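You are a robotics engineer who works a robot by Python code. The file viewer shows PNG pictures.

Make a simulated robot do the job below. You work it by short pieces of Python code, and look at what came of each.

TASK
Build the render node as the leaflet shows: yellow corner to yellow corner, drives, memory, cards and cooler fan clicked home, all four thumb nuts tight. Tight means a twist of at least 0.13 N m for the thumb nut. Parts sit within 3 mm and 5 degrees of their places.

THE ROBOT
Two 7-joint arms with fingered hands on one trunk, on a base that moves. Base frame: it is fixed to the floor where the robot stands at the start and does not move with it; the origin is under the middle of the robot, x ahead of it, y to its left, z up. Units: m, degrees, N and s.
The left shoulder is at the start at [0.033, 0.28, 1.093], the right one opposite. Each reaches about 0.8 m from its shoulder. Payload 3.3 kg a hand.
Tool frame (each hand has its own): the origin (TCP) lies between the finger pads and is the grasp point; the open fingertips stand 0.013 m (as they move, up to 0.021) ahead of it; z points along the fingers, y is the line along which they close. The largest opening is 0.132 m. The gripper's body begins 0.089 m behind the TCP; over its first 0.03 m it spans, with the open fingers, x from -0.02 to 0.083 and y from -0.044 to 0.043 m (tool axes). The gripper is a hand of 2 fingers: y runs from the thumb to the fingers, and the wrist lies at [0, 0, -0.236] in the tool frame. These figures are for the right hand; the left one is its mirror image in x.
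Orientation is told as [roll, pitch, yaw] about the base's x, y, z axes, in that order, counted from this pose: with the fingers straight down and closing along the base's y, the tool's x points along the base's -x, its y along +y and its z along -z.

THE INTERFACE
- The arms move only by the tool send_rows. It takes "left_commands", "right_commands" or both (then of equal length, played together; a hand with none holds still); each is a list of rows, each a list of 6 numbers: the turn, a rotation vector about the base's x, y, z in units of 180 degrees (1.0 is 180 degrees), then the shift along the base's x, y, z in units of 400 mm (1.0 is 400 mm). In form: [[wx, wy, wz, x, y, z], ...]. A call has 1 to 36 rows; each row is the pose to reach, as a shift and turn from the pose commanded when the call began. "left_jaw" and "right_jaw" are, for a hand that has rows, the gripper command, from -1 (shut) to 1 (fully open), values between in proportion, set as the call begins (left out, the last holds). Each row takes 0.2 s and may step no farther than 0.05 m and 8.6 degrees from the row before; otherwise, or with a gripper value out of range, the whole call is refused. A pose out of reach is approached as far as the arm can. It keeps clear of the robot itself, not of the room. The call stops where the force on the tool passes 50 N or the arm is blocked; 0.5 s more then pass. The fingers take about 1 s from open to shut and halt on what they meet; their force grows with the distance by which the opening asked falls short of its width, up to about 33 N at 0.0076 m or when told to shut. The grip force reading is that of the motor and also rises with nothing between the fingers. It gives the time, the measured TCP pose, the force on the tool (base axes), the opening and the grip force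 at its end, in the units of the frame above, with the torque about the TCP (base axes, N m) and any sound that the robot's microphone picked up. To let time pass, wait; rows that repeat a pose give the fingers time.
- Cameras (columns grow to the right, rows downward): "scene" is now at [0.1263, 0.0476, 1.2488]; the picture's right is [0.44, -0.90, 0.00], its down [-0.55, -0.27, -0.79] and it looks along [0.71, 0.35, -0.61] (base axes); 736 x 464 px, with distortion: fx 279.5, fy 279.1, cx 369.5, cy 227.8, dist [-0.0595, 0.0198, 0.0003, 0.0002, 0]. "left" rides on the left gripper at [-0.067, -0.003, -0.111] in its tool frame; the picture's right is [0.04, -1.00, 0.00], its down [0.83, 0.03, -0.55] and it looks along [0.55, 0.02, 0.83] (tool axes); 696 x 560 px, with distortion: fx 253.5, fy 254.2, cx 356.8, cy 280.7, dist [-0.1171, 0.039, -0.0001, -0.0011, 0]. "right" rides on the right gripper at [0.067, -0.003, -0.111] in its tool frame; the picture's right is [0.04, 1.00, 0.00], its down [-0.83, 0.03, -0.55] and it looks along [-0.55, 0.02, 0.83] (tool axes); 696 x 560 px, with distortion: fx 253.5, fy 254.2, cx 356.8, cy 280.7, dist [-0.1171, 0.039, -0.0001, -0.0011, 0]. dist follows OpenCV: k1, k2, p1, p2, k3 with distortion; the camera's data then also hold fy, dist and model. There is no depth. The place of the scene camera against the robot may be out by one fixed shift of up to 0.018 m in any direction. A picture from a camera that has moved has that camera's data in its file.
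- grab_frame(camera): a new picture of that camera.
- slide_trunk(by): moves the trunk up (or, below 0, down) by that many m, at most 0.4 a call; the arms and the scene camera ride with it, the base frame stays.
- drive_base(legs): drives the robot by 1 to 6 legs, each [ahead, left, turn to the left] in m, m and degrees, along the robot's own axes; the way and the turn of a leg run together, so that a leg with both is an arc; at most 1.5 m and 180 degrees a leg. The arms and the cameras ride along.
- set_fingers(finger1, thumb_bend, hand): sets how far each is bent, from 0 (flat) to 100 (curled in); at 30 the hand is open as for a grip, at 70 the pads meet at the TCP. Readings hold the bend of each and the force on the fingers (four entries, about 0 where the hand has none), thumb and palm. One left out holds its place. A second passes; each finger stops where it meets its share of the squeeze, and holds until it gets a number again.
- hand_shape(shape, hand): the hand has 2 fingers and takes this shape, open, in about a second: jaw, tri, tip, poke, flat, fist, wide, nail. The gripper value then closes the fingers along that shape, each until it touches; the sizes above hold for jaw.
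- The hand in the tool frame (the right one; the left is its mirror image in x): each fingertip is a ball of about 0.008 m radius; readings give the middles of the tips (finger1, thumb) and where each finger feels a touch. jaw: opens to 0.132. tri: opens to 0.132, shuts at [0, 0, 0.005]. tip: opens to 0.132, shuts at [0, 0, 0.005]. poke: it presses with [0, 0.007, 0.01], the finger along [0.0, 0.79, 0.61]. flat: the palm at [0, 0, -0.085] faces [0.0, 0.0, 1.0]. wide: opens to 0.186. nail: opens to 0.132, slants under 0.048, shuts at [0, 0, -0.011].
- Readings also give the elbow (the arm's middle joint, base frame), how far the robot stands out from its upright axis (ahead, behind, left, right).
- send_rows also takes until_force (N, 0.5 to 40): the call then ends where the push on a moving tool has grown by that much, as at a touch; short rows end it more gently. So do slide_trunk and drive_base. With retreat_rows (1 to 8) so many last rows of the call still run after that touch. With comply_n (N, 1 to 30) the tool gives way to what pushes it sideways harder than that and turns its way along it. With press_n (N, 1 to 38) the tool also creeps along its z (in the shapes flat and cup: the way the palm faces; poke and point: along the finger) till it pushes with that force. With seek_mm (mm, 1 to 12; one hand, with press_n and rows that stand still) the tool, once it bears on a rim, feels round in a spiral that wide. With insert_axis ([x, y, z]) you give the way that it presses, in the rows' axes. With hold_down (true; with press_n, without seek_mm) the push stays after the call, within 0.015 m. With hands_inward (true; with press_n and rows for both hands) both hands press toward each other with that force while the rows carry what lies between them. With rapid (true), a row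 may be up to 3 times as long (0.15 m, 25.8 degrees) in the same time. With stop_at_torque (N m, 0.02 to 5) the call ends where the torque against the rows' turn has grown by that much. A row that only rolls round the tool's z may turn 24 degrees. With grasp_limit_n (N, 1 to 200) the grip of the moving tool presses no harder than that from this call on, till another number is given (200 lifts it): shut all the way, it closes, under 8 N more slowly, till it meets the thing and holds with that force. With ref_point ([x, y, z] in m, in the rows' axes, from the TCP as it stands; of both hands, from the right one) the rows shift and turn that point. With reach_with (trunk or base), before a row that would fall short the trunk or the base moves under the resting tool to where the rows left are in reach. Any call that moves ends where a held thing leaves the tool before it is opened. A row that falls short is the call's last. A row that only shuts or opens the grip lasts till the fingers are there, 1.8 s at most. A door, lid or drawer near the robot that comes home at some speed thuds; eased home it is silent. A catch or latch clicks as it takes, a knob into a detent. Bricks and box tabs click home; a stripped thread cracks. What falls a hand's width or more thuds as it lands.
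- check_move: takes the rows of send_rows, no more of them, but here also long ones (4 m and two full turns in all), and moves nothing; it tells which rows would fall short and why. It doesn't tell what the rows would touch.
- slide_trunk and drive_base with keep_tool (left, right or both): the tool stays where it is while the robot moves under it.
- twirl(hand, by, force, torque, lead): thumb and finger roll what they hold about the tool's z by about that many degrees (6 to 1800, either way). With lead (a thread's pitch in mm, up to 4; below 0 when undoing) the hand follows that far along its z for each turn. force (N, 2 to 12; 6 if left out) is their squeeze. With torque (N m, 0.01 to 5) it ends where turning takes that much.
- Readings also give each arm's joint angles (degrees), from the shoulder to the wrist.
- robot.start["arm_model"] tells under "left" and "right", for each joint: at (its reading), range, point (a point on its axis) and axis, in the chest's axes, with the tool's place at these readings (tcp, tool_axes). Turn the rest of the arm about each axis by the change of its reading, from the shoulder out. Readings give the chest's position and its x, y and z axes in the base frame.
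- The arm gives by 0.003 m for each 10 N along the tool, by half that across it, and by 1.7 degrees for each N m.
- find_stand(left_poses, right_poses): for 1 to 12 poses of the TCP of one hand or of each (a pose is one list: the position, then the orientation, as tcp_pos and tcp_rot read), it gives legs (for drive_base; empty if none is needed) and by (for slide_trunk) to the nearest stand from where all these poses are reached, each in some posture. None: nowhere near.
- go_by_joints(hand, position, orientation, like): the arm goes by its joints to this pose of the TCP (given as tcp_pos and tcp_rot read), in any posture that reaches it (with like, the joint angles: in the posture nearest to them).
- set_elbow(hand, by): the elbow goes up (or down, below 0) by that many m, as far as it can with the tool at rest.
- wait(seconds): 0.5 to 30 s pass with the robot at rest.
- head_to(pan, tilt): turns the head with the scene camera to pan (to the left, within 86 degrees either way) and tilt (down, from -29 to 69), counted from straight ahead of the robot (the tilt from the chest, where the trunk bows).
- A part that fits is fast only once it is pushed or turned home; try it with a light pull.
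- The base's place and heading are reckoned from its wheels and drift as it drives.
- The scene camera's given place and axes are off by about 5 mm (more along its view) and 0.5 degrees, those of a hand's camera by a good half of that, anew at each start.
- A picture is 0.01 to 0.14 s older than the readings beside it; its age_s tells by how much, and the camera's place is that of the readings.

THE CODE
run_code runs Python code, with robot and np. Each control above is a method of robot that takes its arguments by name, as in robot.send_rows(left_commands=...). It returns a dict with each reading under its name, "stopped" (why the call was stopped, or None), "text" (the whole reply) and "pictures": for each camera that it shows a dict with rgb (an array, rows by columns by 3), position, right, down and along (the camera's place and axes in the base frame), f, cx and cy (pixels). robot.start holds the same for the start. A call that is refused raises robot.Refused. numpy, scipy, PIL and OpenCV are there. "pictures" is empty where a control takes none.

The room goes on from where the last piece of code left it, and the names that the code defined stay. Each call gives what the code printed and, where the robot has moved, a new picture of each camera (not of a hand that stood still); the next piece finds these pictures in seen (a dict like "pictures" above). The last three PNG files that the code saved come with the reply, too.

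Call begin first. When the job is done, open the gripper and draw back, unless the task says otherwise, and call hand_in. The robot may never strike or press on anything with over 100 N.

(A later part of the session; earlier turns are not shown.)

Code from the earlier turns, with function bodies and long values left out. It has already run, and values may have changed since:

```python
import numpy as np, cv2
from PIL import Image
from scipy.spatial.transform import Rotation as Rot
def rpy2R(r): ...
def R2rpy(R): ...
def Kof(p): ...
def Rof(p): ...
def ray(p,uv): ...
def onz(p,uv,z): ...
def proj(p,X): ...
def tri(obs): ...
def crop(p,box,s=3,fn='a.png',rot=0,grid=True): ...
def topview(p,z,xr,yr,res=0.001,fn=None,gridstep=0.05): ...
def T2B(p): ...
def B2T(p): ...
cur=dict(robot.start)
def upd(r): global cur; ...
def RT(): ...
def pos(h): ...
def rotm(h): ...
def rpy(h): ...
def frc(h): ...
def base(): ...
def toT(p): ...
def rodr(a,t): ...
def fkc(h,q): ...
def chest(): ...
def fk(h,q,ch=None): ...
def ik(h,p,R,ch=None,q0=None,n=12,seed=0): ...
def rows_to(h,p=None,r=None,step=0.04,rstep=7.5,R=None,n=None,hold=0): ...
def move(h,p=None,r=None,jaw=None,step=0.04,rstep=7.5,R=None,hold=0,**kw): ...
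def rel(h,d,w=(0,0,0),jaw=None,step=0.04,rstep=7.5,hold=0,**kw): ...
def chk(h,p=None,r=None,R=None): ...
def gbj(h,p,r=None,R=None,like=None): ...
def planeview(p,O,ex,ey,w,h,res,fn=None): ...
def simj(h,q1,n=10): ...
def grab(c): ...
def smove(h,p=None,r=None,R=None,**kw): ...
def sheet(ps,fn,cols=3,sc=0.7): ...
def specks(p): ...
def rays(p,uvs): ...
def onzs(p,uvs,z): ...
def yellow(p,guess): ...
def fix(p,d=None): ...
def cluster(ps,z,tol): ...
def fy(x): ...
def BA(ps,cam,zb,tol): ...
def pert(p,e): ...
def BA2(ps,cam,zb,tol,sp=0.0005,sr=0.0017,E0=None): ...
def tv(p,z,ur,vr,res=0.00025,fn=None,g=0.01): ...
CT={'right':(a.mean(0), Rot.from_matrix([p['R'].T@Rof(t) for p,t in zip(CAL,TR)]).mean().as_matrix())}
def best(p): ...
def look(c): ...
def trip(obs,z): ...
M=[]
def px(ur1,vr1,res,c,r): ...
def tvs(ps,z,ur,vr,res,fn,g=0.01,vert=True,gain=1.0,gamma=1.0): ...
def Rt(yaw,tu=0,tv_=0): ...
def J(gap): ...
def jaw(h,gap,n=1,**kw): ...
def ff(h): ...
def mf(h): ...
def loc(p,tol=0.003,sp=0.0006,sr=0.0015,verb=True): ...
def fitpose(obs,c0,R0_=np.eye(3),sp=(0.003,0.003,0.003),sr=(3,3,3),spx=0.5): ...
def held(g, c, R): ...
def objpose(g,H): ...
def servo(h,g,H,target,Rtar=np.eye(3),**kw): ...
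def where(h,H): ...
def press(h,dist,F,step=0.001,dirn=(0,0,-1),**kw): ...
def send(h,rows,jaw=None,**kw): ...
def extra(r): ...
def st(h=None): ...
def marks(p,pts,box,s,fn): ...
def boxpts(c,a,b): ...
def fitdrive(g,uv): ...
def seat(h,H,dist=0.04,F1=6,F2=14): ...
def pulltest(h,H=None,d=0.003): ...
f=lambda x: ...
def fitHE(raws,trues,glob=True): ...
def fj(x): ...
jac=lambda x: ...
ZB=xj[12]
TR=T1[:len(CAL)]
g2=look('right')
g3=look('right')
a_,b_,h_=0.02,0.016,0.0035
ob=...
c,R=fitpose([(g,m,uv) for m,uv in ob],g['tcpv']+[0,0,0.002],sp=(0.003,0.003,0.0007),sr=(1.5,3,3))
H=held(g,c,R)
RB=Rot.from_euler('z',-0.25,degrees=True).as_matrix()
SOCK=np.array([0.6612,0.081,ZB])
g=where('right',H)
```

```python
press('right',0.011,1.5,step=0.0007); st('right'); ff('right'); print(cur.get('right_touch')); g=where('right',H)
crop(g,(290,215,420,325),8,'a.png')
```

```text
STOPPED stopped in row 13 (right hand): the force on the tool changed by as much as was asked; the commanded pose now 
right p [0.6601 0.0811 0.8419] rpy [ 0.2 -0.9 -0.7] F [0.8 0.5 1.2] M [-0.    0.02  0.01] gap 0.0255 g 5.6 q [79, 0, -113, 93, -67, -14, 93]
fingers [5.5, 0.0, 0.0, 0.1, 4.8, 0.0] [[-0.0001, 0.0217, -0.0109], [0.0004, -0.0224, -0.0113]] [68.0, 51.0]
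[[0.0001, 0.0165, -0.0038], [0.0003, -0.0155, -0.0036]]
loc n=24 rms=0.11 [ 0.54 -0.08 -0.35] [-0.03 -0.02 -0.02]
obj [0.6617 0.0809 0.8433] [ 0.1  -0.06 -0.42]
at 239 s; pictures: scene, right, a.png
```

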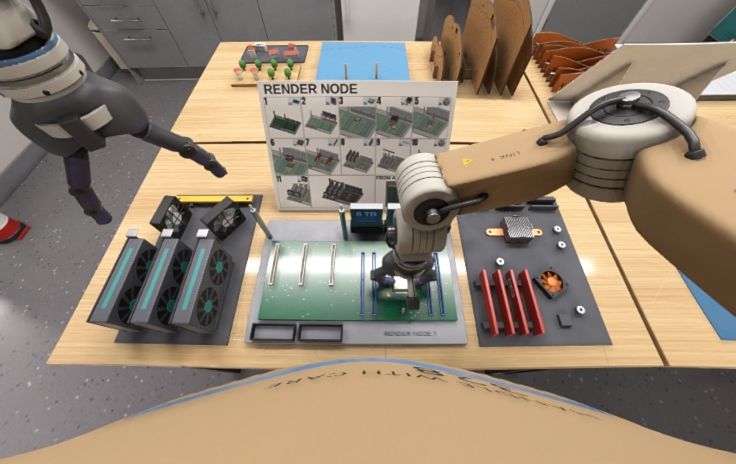

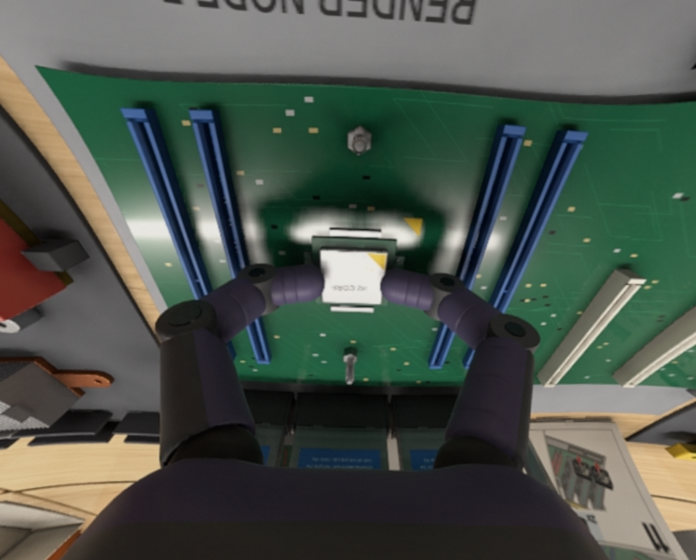

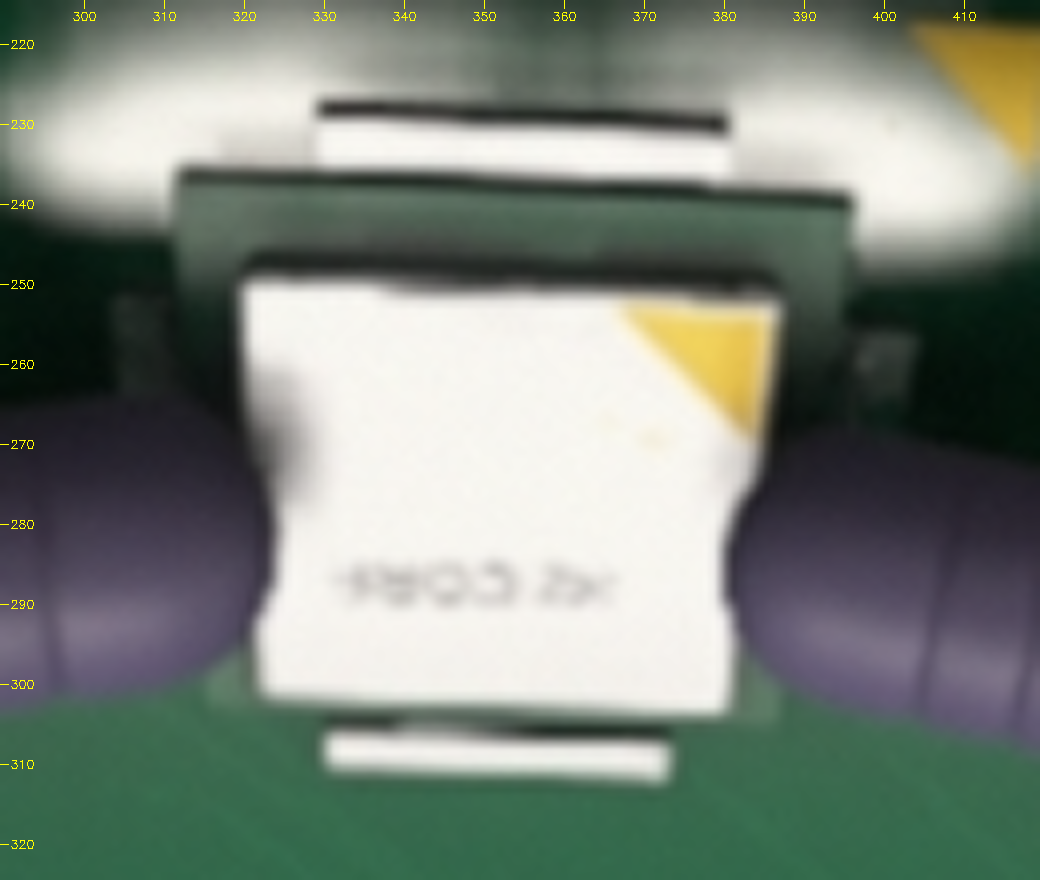

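```python
rel('right',(0,0,0.0004)); jaw('right',0.032,n=3); st('right')
rel('right',(0,0,0.01),step=0.003); rel('right',(0,0,0.04),step=0.015,hold=1)
g=loc(look('right')); tv(g,ZB+0.004,(0.62,0.70),(0.04,0.12),0.0001,'a.png');
```

```text
right p [0.6611 0.0818 0.844 ] rpy [ 0.2 -0.9 -0.7] F [-0.4  0.3  0.5] M [-0.03 -0.01 -0.01] gap 0.0293 g 0.0 q [79, 0, -113, 93, -67, -14, 93]
loc n=34 rms=0.25 [-0.18 -0.07  0.71] [-0.02 -0.03 -0.02]
at 243 s; pictures: scene, right, a.png
```

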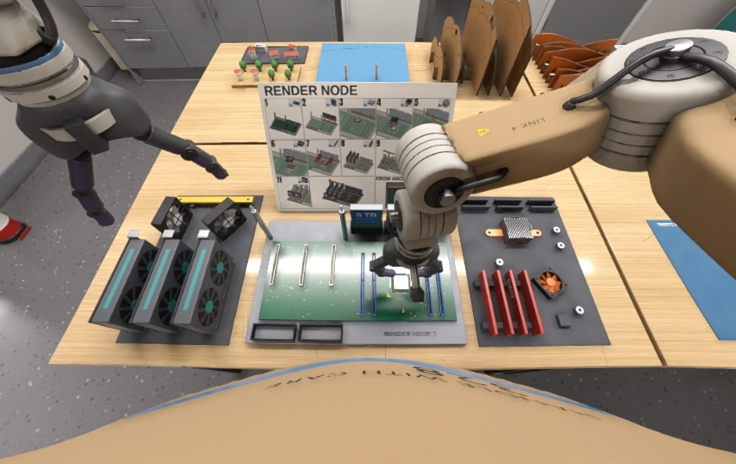

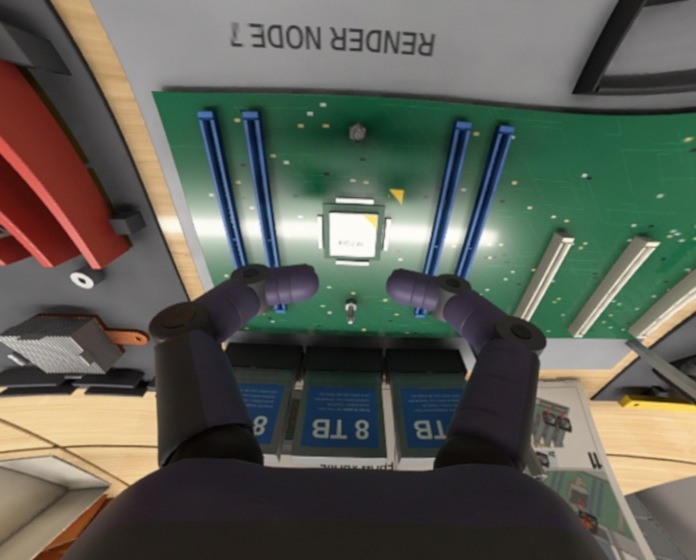

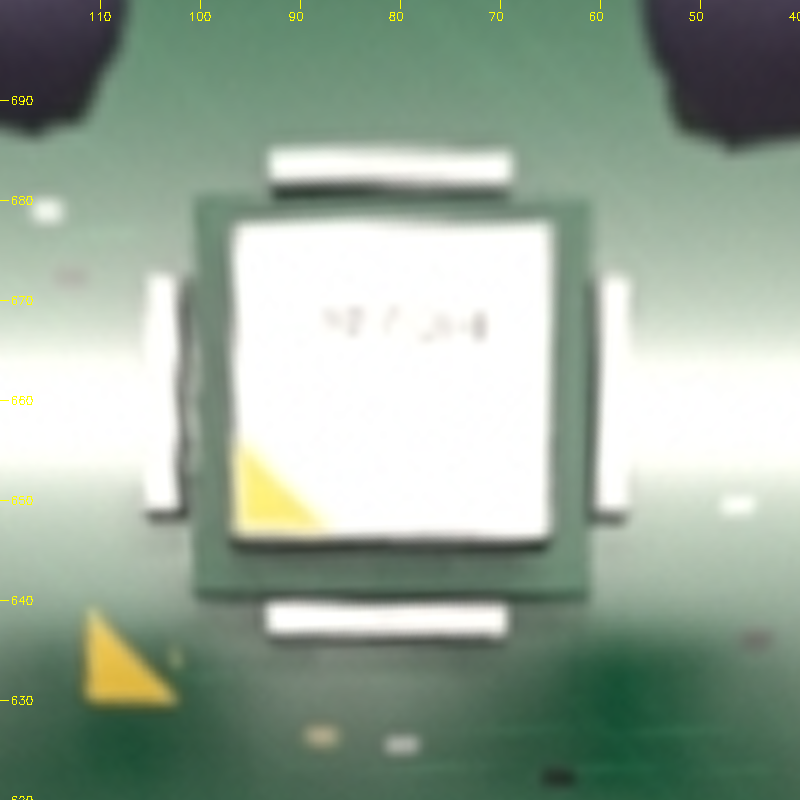

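```python
print('back stud tip',trip([(TR[11],px(.74,.125,.0002,214,100)),(TR[10],px(.74,.125,.0002,160,47))],ZB+0.003))
print('front stud tip',trip([(TR[8],px(.74,.125,.0002,202,686)),(TR[10],px(.74,.125,.0002,158,740))],ZB+0.003))
rel('right',(0,0,0.05),step=0.025)
o=upd(robot.hand_shape(shape='jaw',hand='right')); send('right',[[0]*6],jaw=1,grasp_limit_n=200)
HS=[]
for p,R in [((0.70,-0.1,0.97),Rt(0)),((0.745,-0.21,0.93),Rt(0)),((0.78,-0.21,0.95),Rt(45)),((0.795,-0.20,0.94),Rt(90)),((0.795,-0.25,0.95),Rt(90,20))]:
    try: smove('right',p,R=R,hold=1)
    except RuntimeError as e: print(p,e); continue
    st('right'); HS.append(look('right'))
sheet(HS[1:],'a.png',cols=2,sc=1)
```

```text
back stud tip (array([0.7229, 0.0808, 0.8652]), [0.0, 0.0])
front stud tip (array([0.5994, 0.0818, 0.8644]), [0.2, 0.2])
right p [ 0.6996 -0.1028  0.9696] rpy [ 0.2  0.2 -0.1] F [-0.4 -0.3  0.7] M [0.03 0.01 0.02] gap 0.1319 g 0.1 q [102, 36, -114, 117, -70, 1, 79]
right p [ 0.747  -0.2089  0.9314] rpy [-0.1 -0.1 -0.1] F [0.3 0.6 0.2] M [-0.03 -0.    0.  ] gap 0.1319 g 0.0 q [98, 47, -120, 98, -66, 2, 50]
right p [ 0.7796 -0.2079  0.9473] rpy [ 0.3 -0.1 44.9] F [-0.1 -0.3 -0.1] M [ 0.02  0.   -0.01] gap 0.1319 g 0.0 q [103, 41, -126, 90, -63, 10, 3]
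right p [ 0.7942 -0.2024  0.9418] rpy [-0.2 -0.2 90.2] F [-0.7  0.   0.1] M [-0.02 -0.02  0.01] gap 0.1319 g 0.1 q [101, 38, -125, 84, -62, 11, -43]
right p [ 0.7961 -0.2496  0.9498] rpy [  0.2 -19.7  90.1] F [-0.9  0.3 -0.4] M [-0.02  0.01  0.02] gap 0.1319 g 0.0 q [99, 49, -126, 69, -55, 34, -64]
at 254 s; pictures: scene, right, a.png
```

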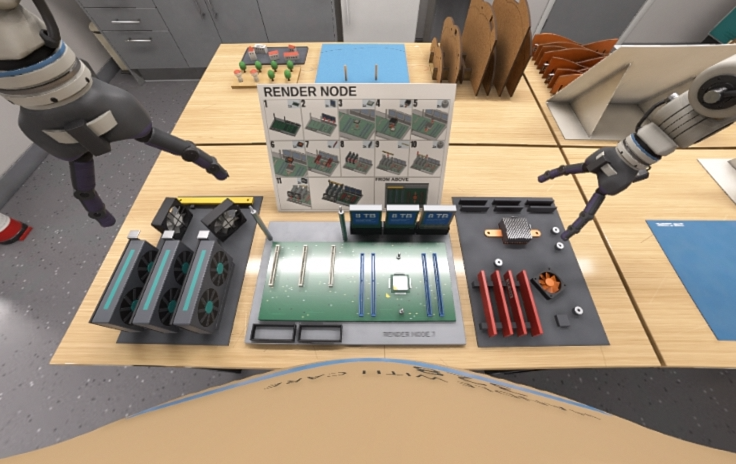

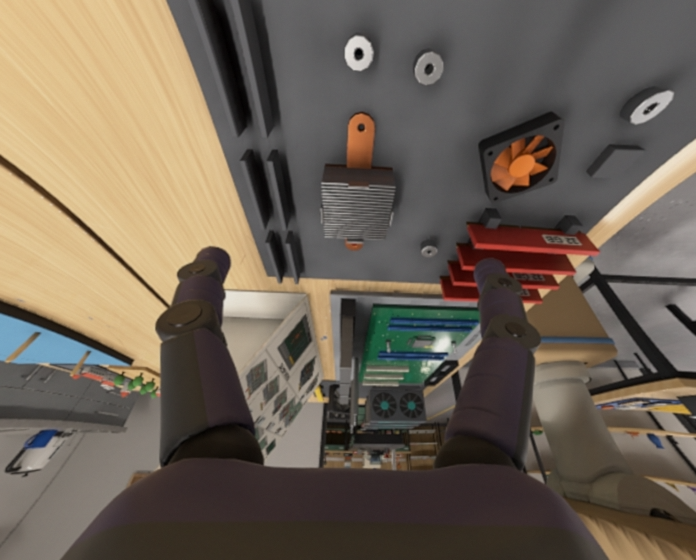

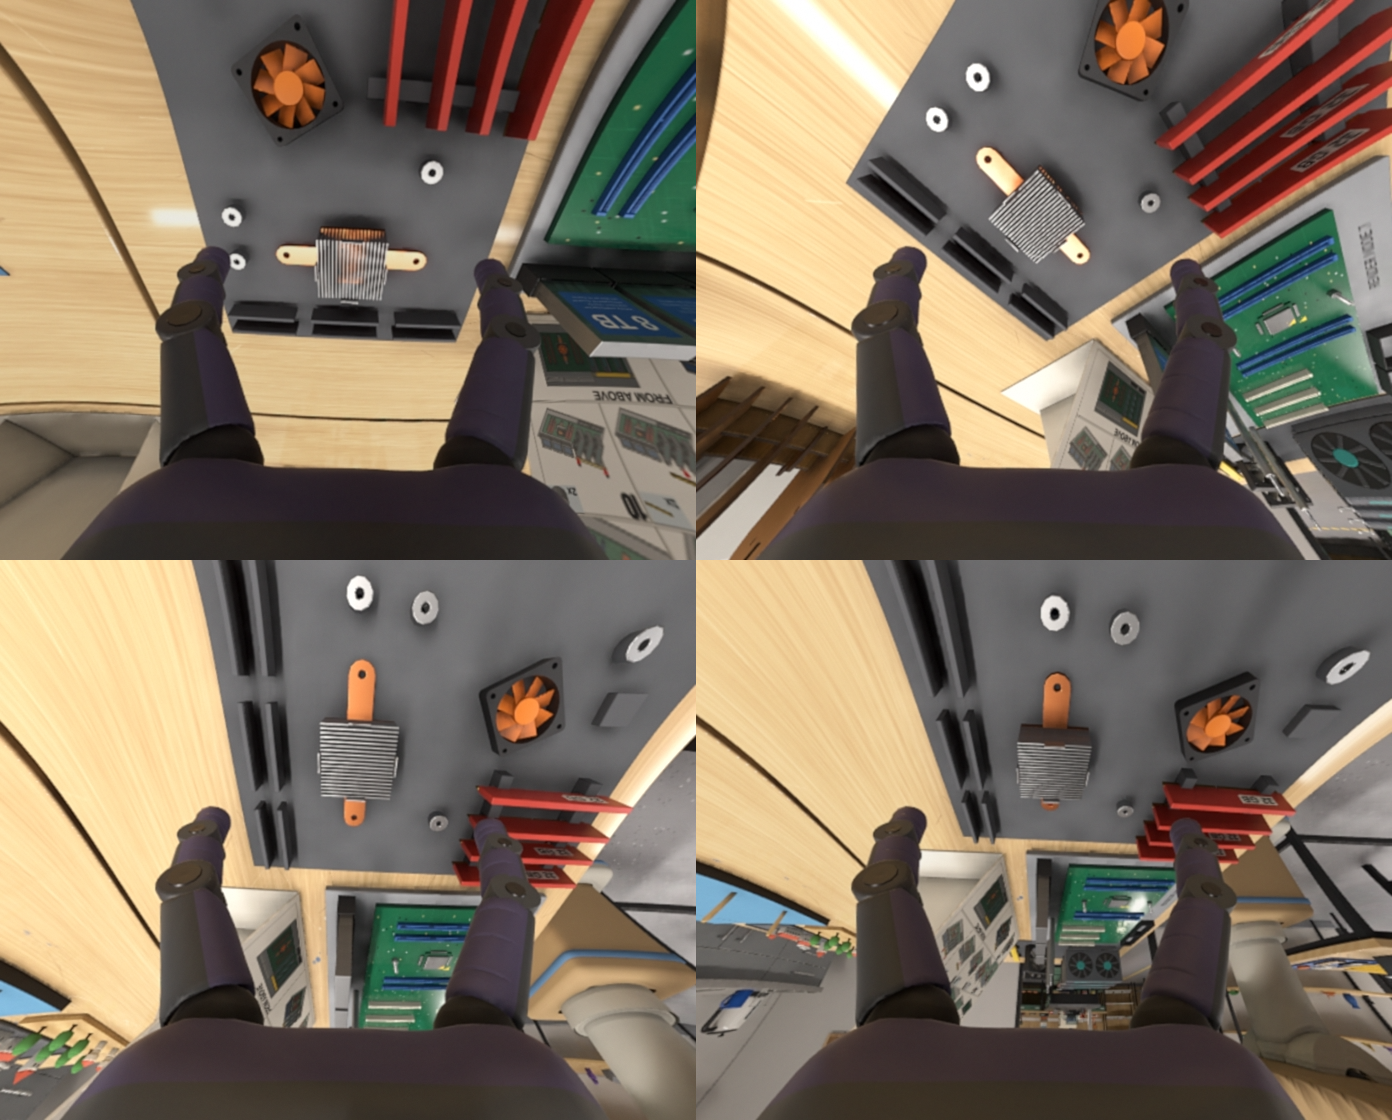

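```python
tvs([HS[1],HS[3],HS[4],best(M[2])],0.829,(0.745,0.845),(-0.335,-0.125),0.0003,'a.png')
tvs([HS[1],HS[3],HS[4],best(M[2])],0.866,(0.745,0.845),(-0.26,-0.16),0.0003,'b.png',vert=False)
for p in [HS[1],HS[3],HS[4],M[2]]: print(p['position'])
```

```text
[ 0.6789 -0.2083  1.0419]
[ 0.7958 -0.2691  1.0531]
[ 0.797  -0.3511  1.0311]
[ 0.7364 -0.1771  1.0981]
at 254 s; pictures: a.png, b.png
```

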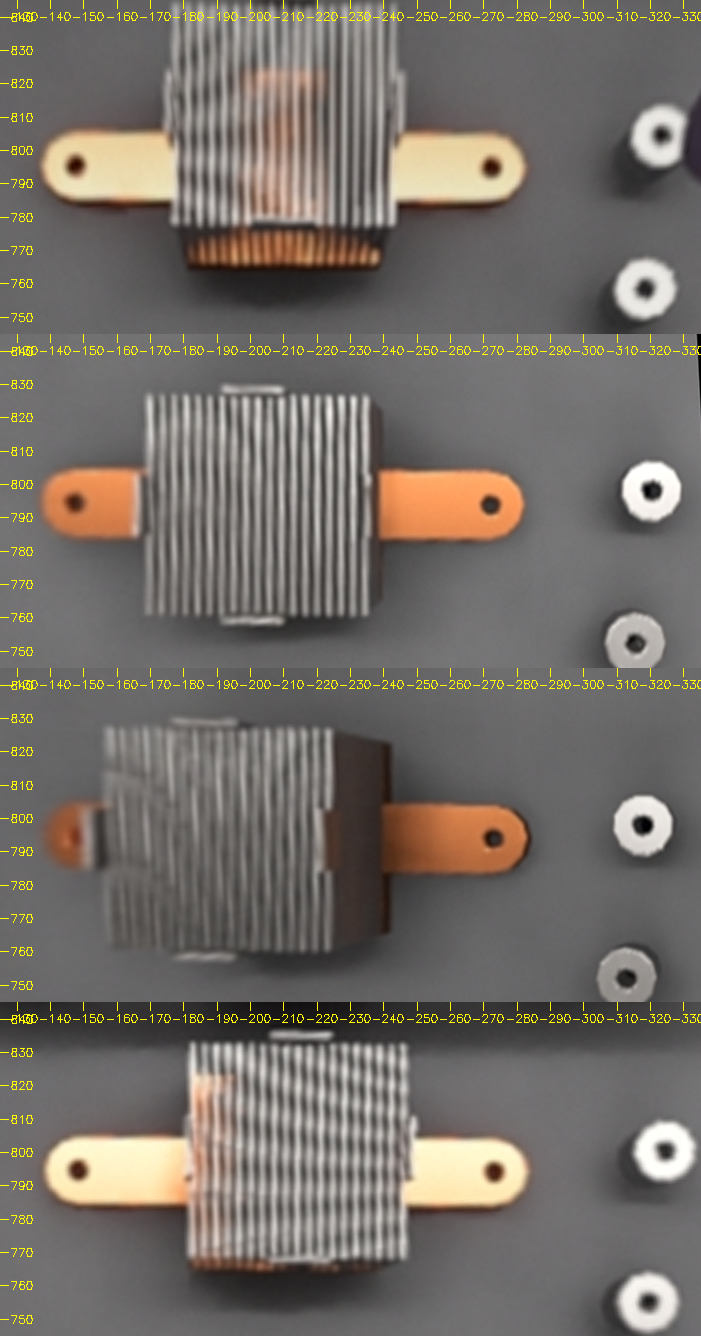

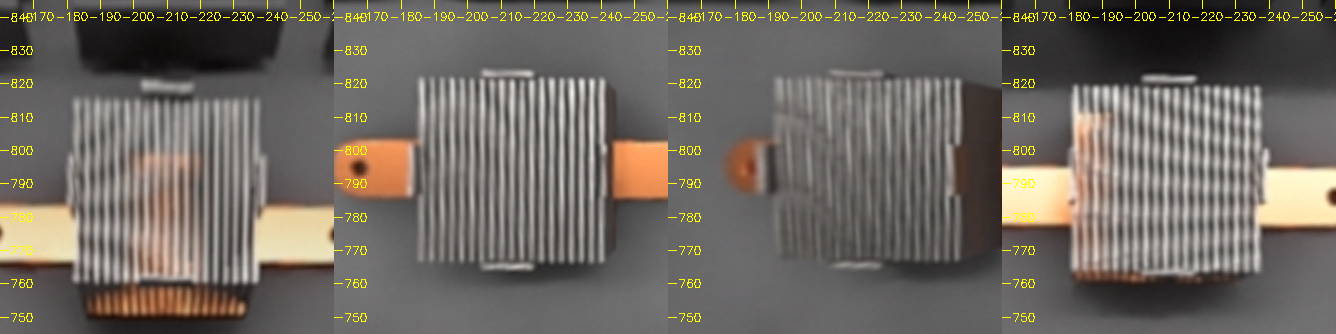

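```python
smove('right',(0.7945,-0.2102,0.90),R=Rt(89.8),jaw=J(0.078),hold=1)
g=look('right'); print(g['tcp'],g['position']-g['R']@CT['right'][0])
def tcpe(g): return g['position']-g['R']@CT[g['cam']][0]
d=np.array([0.7945,-0.2102,0.851])-tcpe(g); rel('right',d,step=0.012,hold=2); st('right')
h0=look('right'); jaw('right',0.0); st('right'); ff('right'); print(cur.get('right_touch')); h1=look('right')
rel('right',(0,0,0.02),step=0.005,hold=2); print(mf('right')); h2=look('right')
Image.fromarray(np.hstack([cv2.resize(p['rgb'][100:350,280:440],None,fx=3,fy=3,interpolation=cv2.INTER_CUBIC) for p in [h0,h1,h2]])).save('a.png')
```

```text
[ 0.7932 -0.2099  0.8997] [ 0.7937 -0.2091  0.8997]
right p [ 0.7964 -0.2117  0.8503] rpy [-0.3  0.1 89.9] F [-0.1 -0.4  0.3] M [ 0.04 -0.01 -0.02] gap 0.0797 g 0.0 q [87, 34, -126, 72, -53, 8, -48]
right p [ 0.7954 -0.212   0.8504] rpy [-0.3  0.1 89.9] F [-0.4  0.5  0. ] M [-0.01 -0.02  0.03] gap 0.0516 g 33.0 q [87, 34, -126, 72, -53, 8, -48]
fingers [32.4, 0.0, 0.1, 0.0, 32.6, 0.0] [[-0.0002, 0.0336, 0.005], [0.0006, -0.0332, 0.0045]] [54.0, 54.0]
[[0.0003, 0.0305, 0.005], [0.0001, -0.0289, 0.0022]]
[ 0.1921  0.1058 -2.38  ]
at 260 s; pictures: scene, right, a.png
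```

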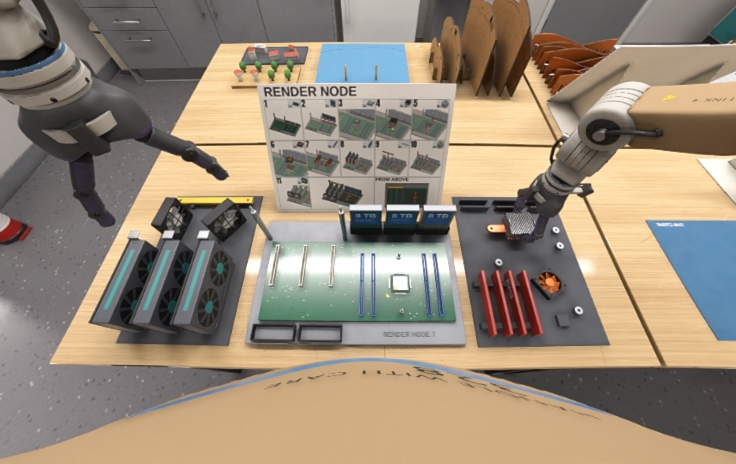

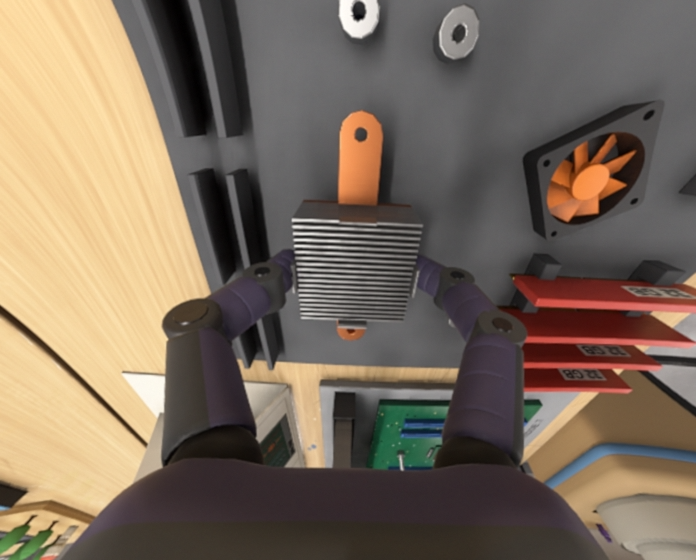

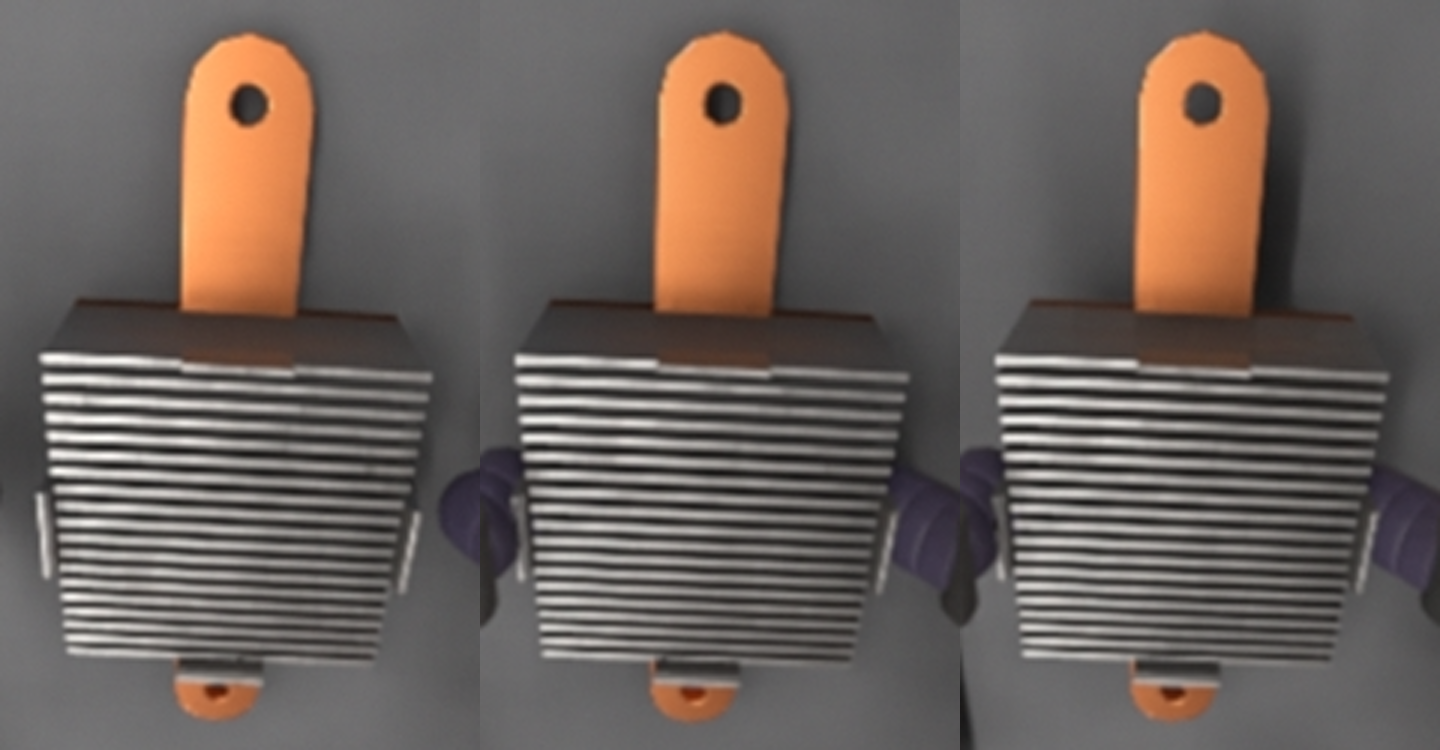

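```python
rel('right',(0,0,0.045),step=0.015)
smove('right',(0.69,-0.17,0.915),R=Rt(45),step=0.02,rstep=6)
smove('right',(0.662,-0.05,0.915),R=Rt(0),step=0.02,rstep=6)
smove('right',(0.661,0.081,0.912),R=Rt(-0.4),step=0.02,hold=2); st('right')
g=loc(look('right')); print(g['tcpv'])
crop(g,(335,105,385,160),14,'a.png'); crop(g,(285,190,435,350),7,'b.png')
```

```text
right p [0.6609 0.0809 0.9131] rpy [ 0.3 -0.1 -0.6] F [-0.3 -0.5 -1.7] M [-0.02 -0.02 -0.03] gap 0.0512 g 33.2 q [89, 1, -110, 102, -71, -6, 101]
loc n=27 rms=0.07 [-0.22 -0.2   0.11] [-0.05  0.02 -0.13]
[0.6606 0.0799 0.9128]
at 268 s; pictures: scene, right, a.png, b.png
```

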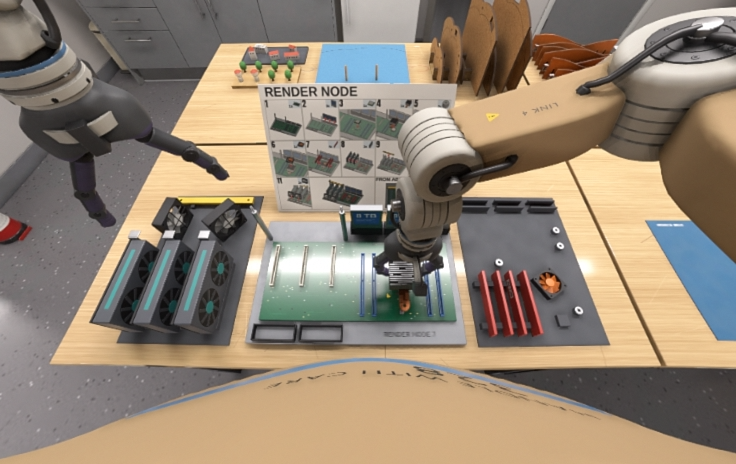

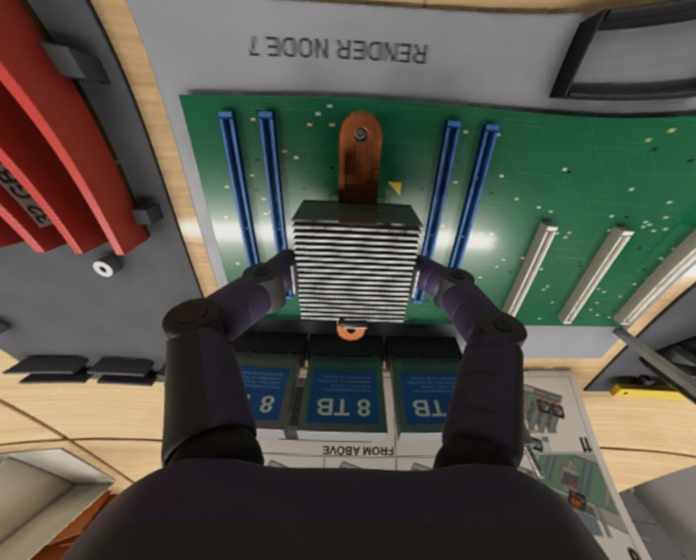

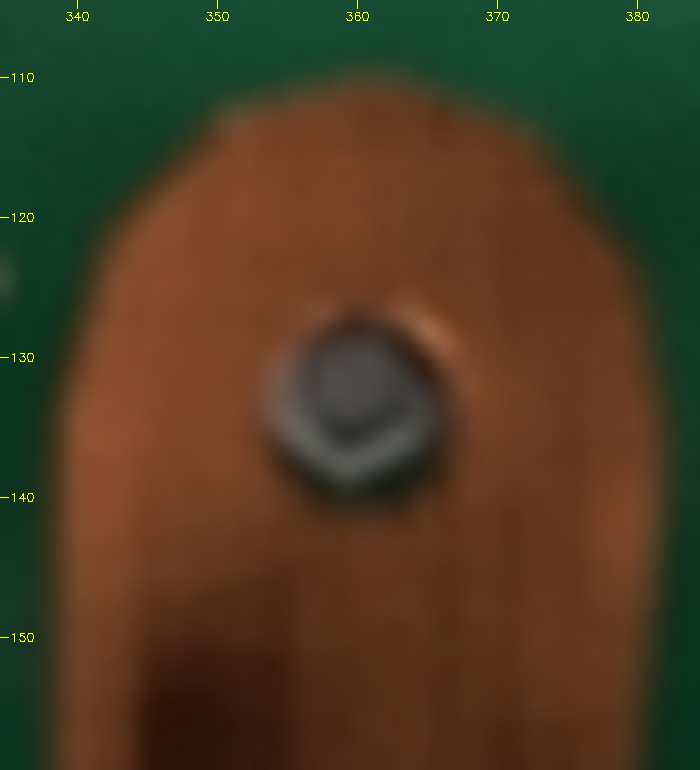

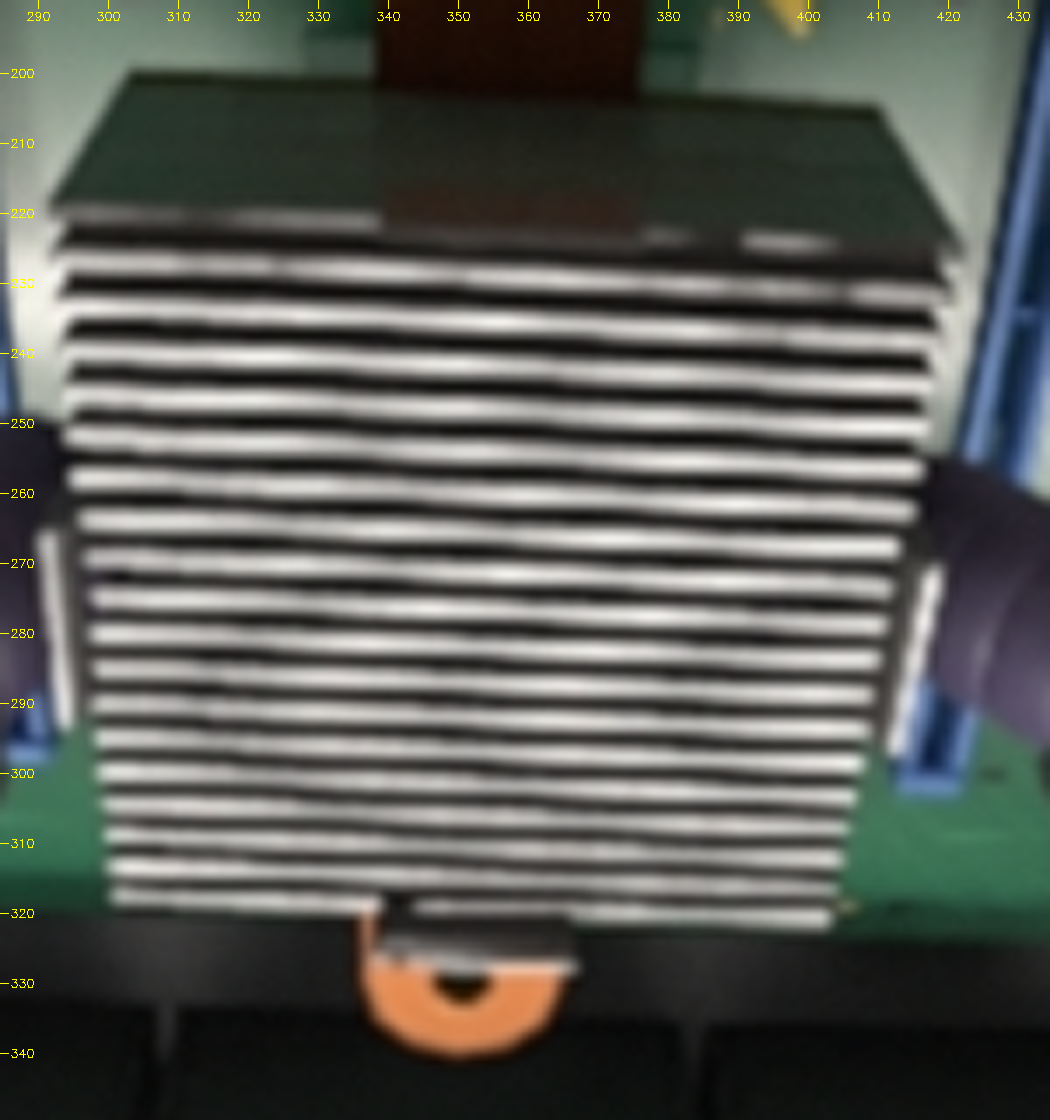

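```python
a_,h_=0.0288,0.0262
ob=[((-0.062,0,0),(360.2,134)),((0.062,0,0),(350.7,329.7)),((-a_,-a_,h_),(292,218.7)),((-a_,a_,h_),(421.7,224.3)),((a_,-a_,h_),(300.3,318.7)),((a_,a_,h_),(403.3,322)),((-a_,-a_,0),(303,199.7)),((-a_,a_,0),(410,205))]
ob=ob+ob[:2]*3
c,R=fitpose([(g,m,uv) for m,uv in ob],g['tcpv']+[0,0,-0.021],sp=(0.003,0.003,0.001),sr=(1,1,2))
H=held(g,c,R)
RS=Rot.from_euler('z',-0.4,degrees=True).as_matrix()
servo('right',g,H,(0.6612,0.0813,0.872),RS,step=0.006); g=where('right',H); st('right')
STUD=[np.array([0.5994,0.0818,0.865]),np.array([0.7229,0.0808,0.865])]
def sub(p,pts,box,s):
    marks(p,pts,box,s,'t.png'); return np.array(Image.open('t.png'))
Image.fromarray(np.hstack([sub(g,STUD,(335,105,385,160),12),sub(g,STUD,(325,300,375,355),12)])).save('a.png')
```

```text
fit c [0.6611 0.0808 0.8921] rot [-0.5  -0.49 -0.74] res px [ 0.1 -0.1 -0.   0.  -0.5 -0.5  0.3 -0.3  0.5 -0.7 -0.3 -0.7 -0.9  1.6  0.8  1.3  0.1 -0.1 -0.   0.   0.1 -0.1 -0.   0.   0.1 -0.1 -0.   0. ]
obj at [0.6611 0.0808 0.8921] rot err [0.5  0.49 0.34] move [  0.3   0.3 -20.1]
loc n=31 rms=0.20 [-0.29 -0.42 -0.44] [ 0.12  0.07 -0.  ]
obj [0.6619 0.0815 0.8717] [-0.14 -0.35 -0.26]
right p [0.6618 0.081  0.893 ] rpy [ 0.5 -0.1 -0.3] F [ 0.8 -0.6 -2.3] M [-0.01  0.03  0.01] gap 0.0512 g 33.5 q [87, 1, -113, 99, -68, -7, 98]
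at 269 s; pictures: scene, right, t.png, a.png
```

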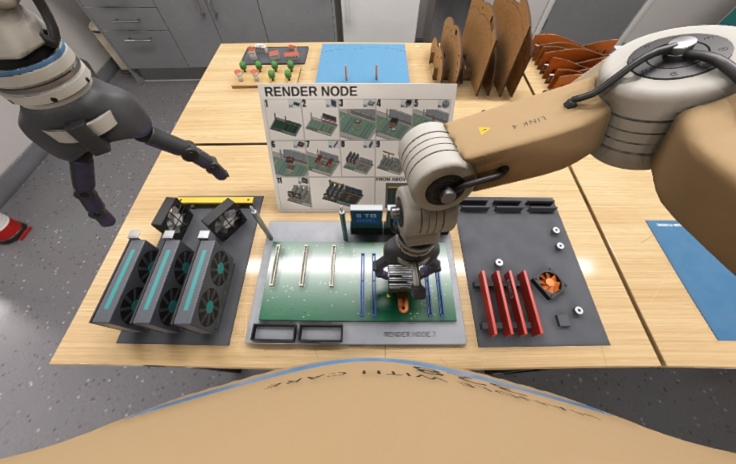

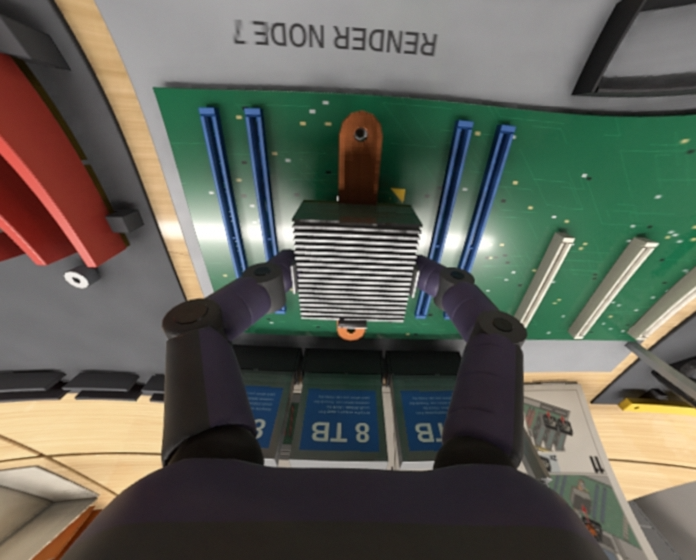

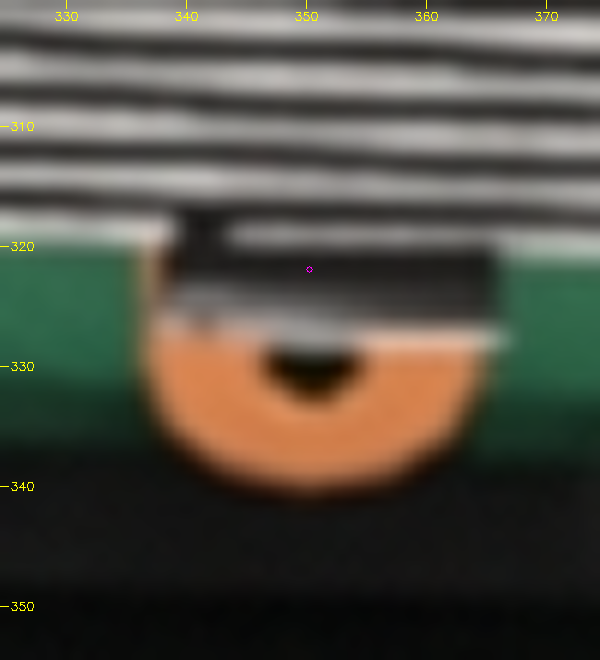

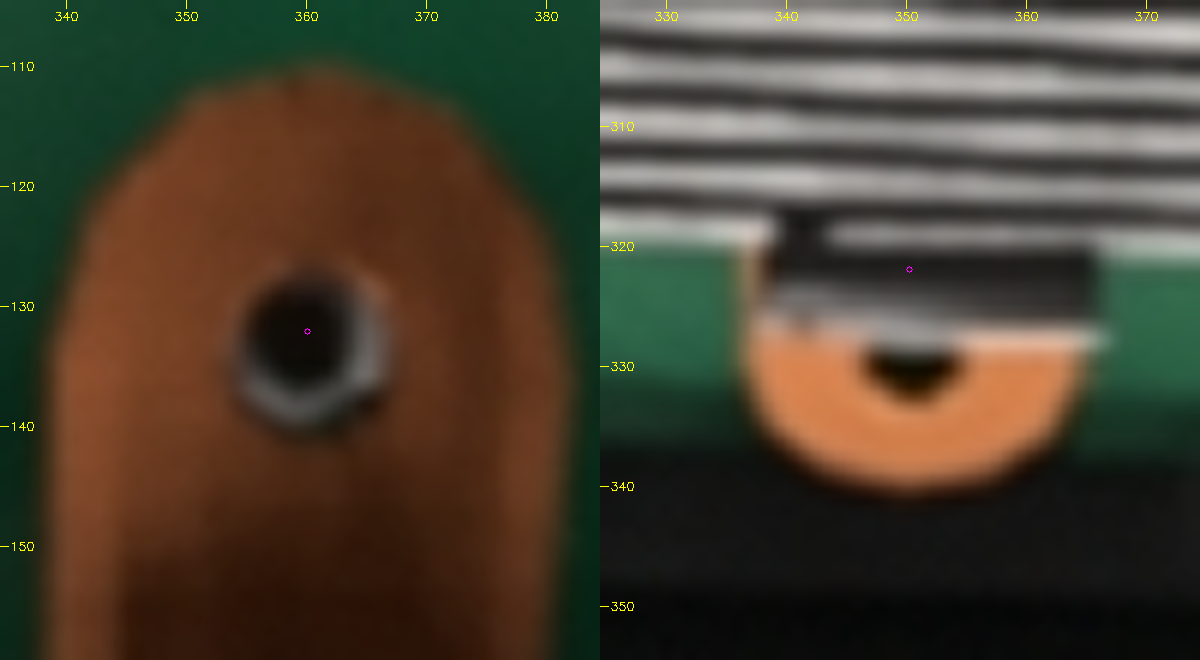

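```python
rel('right',(-0.0007,-0.0003,-0.001),hold=1)
press('right',0.028,3,step=0.001); st('right'); g=where('right',H)
def sub(p,pts,box,s):
    x0,y0,x1,y1=box; im=cv2.resize(p['rgb'][y0:y1,x0:x1],None,fx=s,fy=s,interpolation=cv2.INTER_CUBIC).copy()
    if pts is not None:
        for uv in np.atleast_2d(proj(p,pts)): cv2.circle(im,(int((uv[0]-x0+.5)*s),int((uv[1]-y0+.5)*s)),3,(255,0,255),2)
    return im
Image.fromarray(np.hstack([sub(g,STUD,(335,105,385,160),12),sub(g,STUD,(325,300,375,355),12)])).save('a.png')
```

```text
STOPPED stopped in row 21 (right hand): the force on the tool changed by as much as was asked; the commanded pose now 
right p [0.6616 0.0816 0.8719] rpy [ 0.5  0.  -0.3] F [ 0.4  0.5 -2.3] M [-0.01 -0.02  0.02] gap 0.0512 g 33.1 q [84, 0, -114, 96, -66, -9, 96]
loc n=26 rms=0.11 [-0.88 -0.56  0.1 ] [-0.    0.04  0.  ]
obj [0.6615 0.0813 0.8524] [-0.12 -0.31 -0.27]
at 274 s; pictures: scene, right, a.png
```

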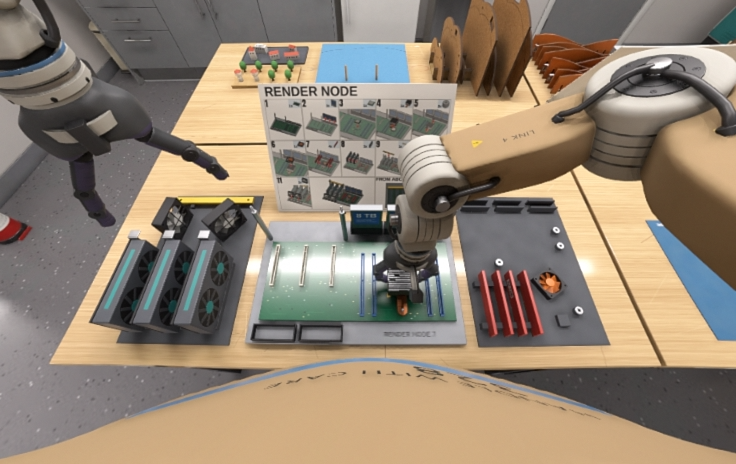

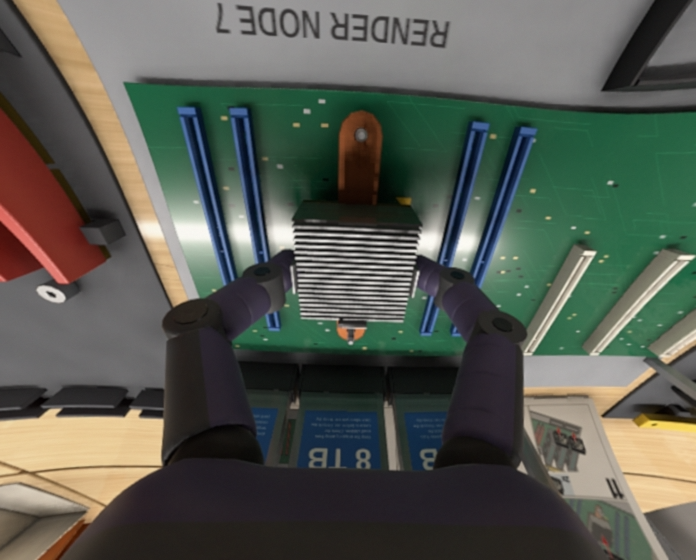

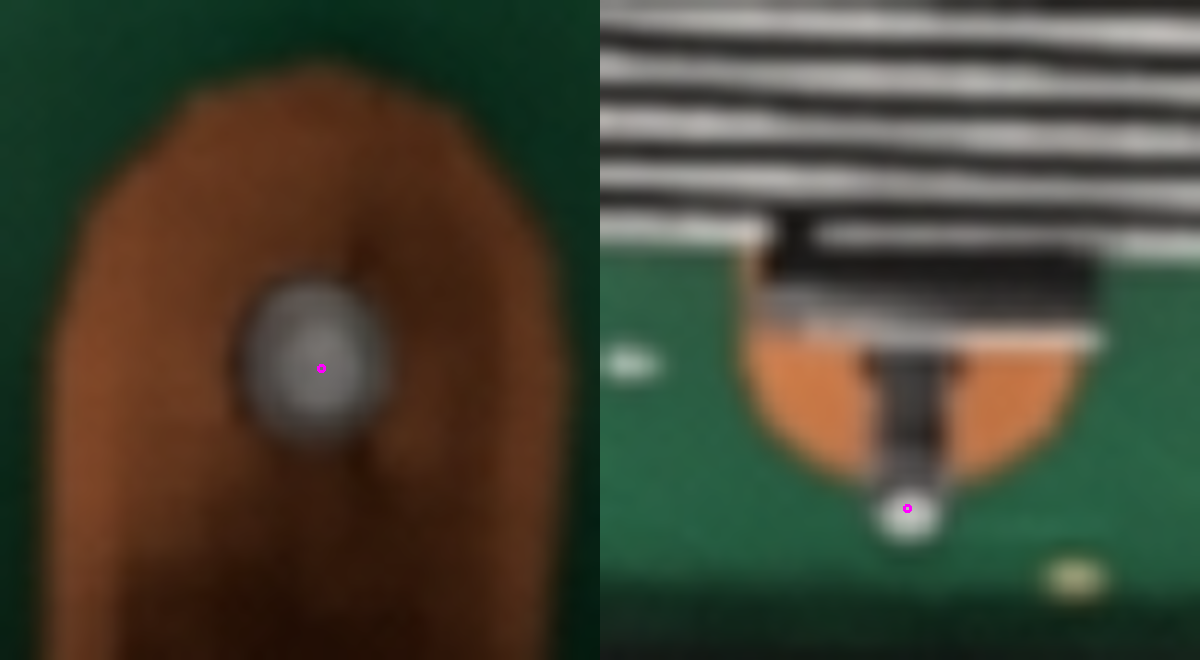

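```python
press('right',0.004,4,step=0.0007); g=where('right',H)
jaw('right',0.078); rel('right',(0,0,0.06),step=0.015,hold=1); g=loc(look('right')); HSV=g
smove('right',(0.70,-0.1,0.93),R=Rt(0))
o=upd(robot.hand_shape(shape='tip',hand='right')); jaw('right',0.034); ff('right')
smove('right',(0.712,-0.149,0.885),R=Rt(0),hold=1); st('right'); g=look('right')
def nutview(ps,c,z,fn,r=0.016): tvs(ps,z,(c[0]-r,c[0]+r),(c[1]-r,c[1]+r),0.0001,fn,vert=False,g=0.005)
nutview([g,HS[1],HS[2],best(M[2])],(0.712,-0.149),0.8385,'a.png')
for p in [g,HS[1],HS[2],M[2]]: print(p['position'])
```

```text
STOPPED stopped in row 4 (right hand): the force on the tool changed by as much as was asked; the commanded pose now l
loc n=28 rms=0.11 [-0.82 -0.56  0.08] [-0.01  0.04  0.01]
obj [0.6616 0.0813 0.8524] [-0.13 -0.33 -0.27]
loc n=36 rms=0.10 [-0.05 -0.38 -0.1 ] [ 0.05  0.06 -0.05]
fingers [0.0, 0.0, 0.0, 0.1, 0.0, 0.0] [[-0.0003, 0.0255, 0.0049], [0.0003, -0.0262, 0.0056]] [60.0, 59.0]
right p [ 0.7108 -0.1484  0.8844] rpy [ 0.2 -0.1  0.3] F [-0.7 -1.  -0.1] M [0.04 0.01 0.03] gap 0.0347 g 0.0 q [89, 40, -118, 104, -61, -8, 61]
[ 0.6438 -0.1502  0.9961]
[ 0.6789 -0.2083  1.0419]
[ 0.7324 -0.2577  1.059 ]
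[ 0.7364 -0.1771  1.0981]
at 284 s; pictures: scene, right, a.png
```

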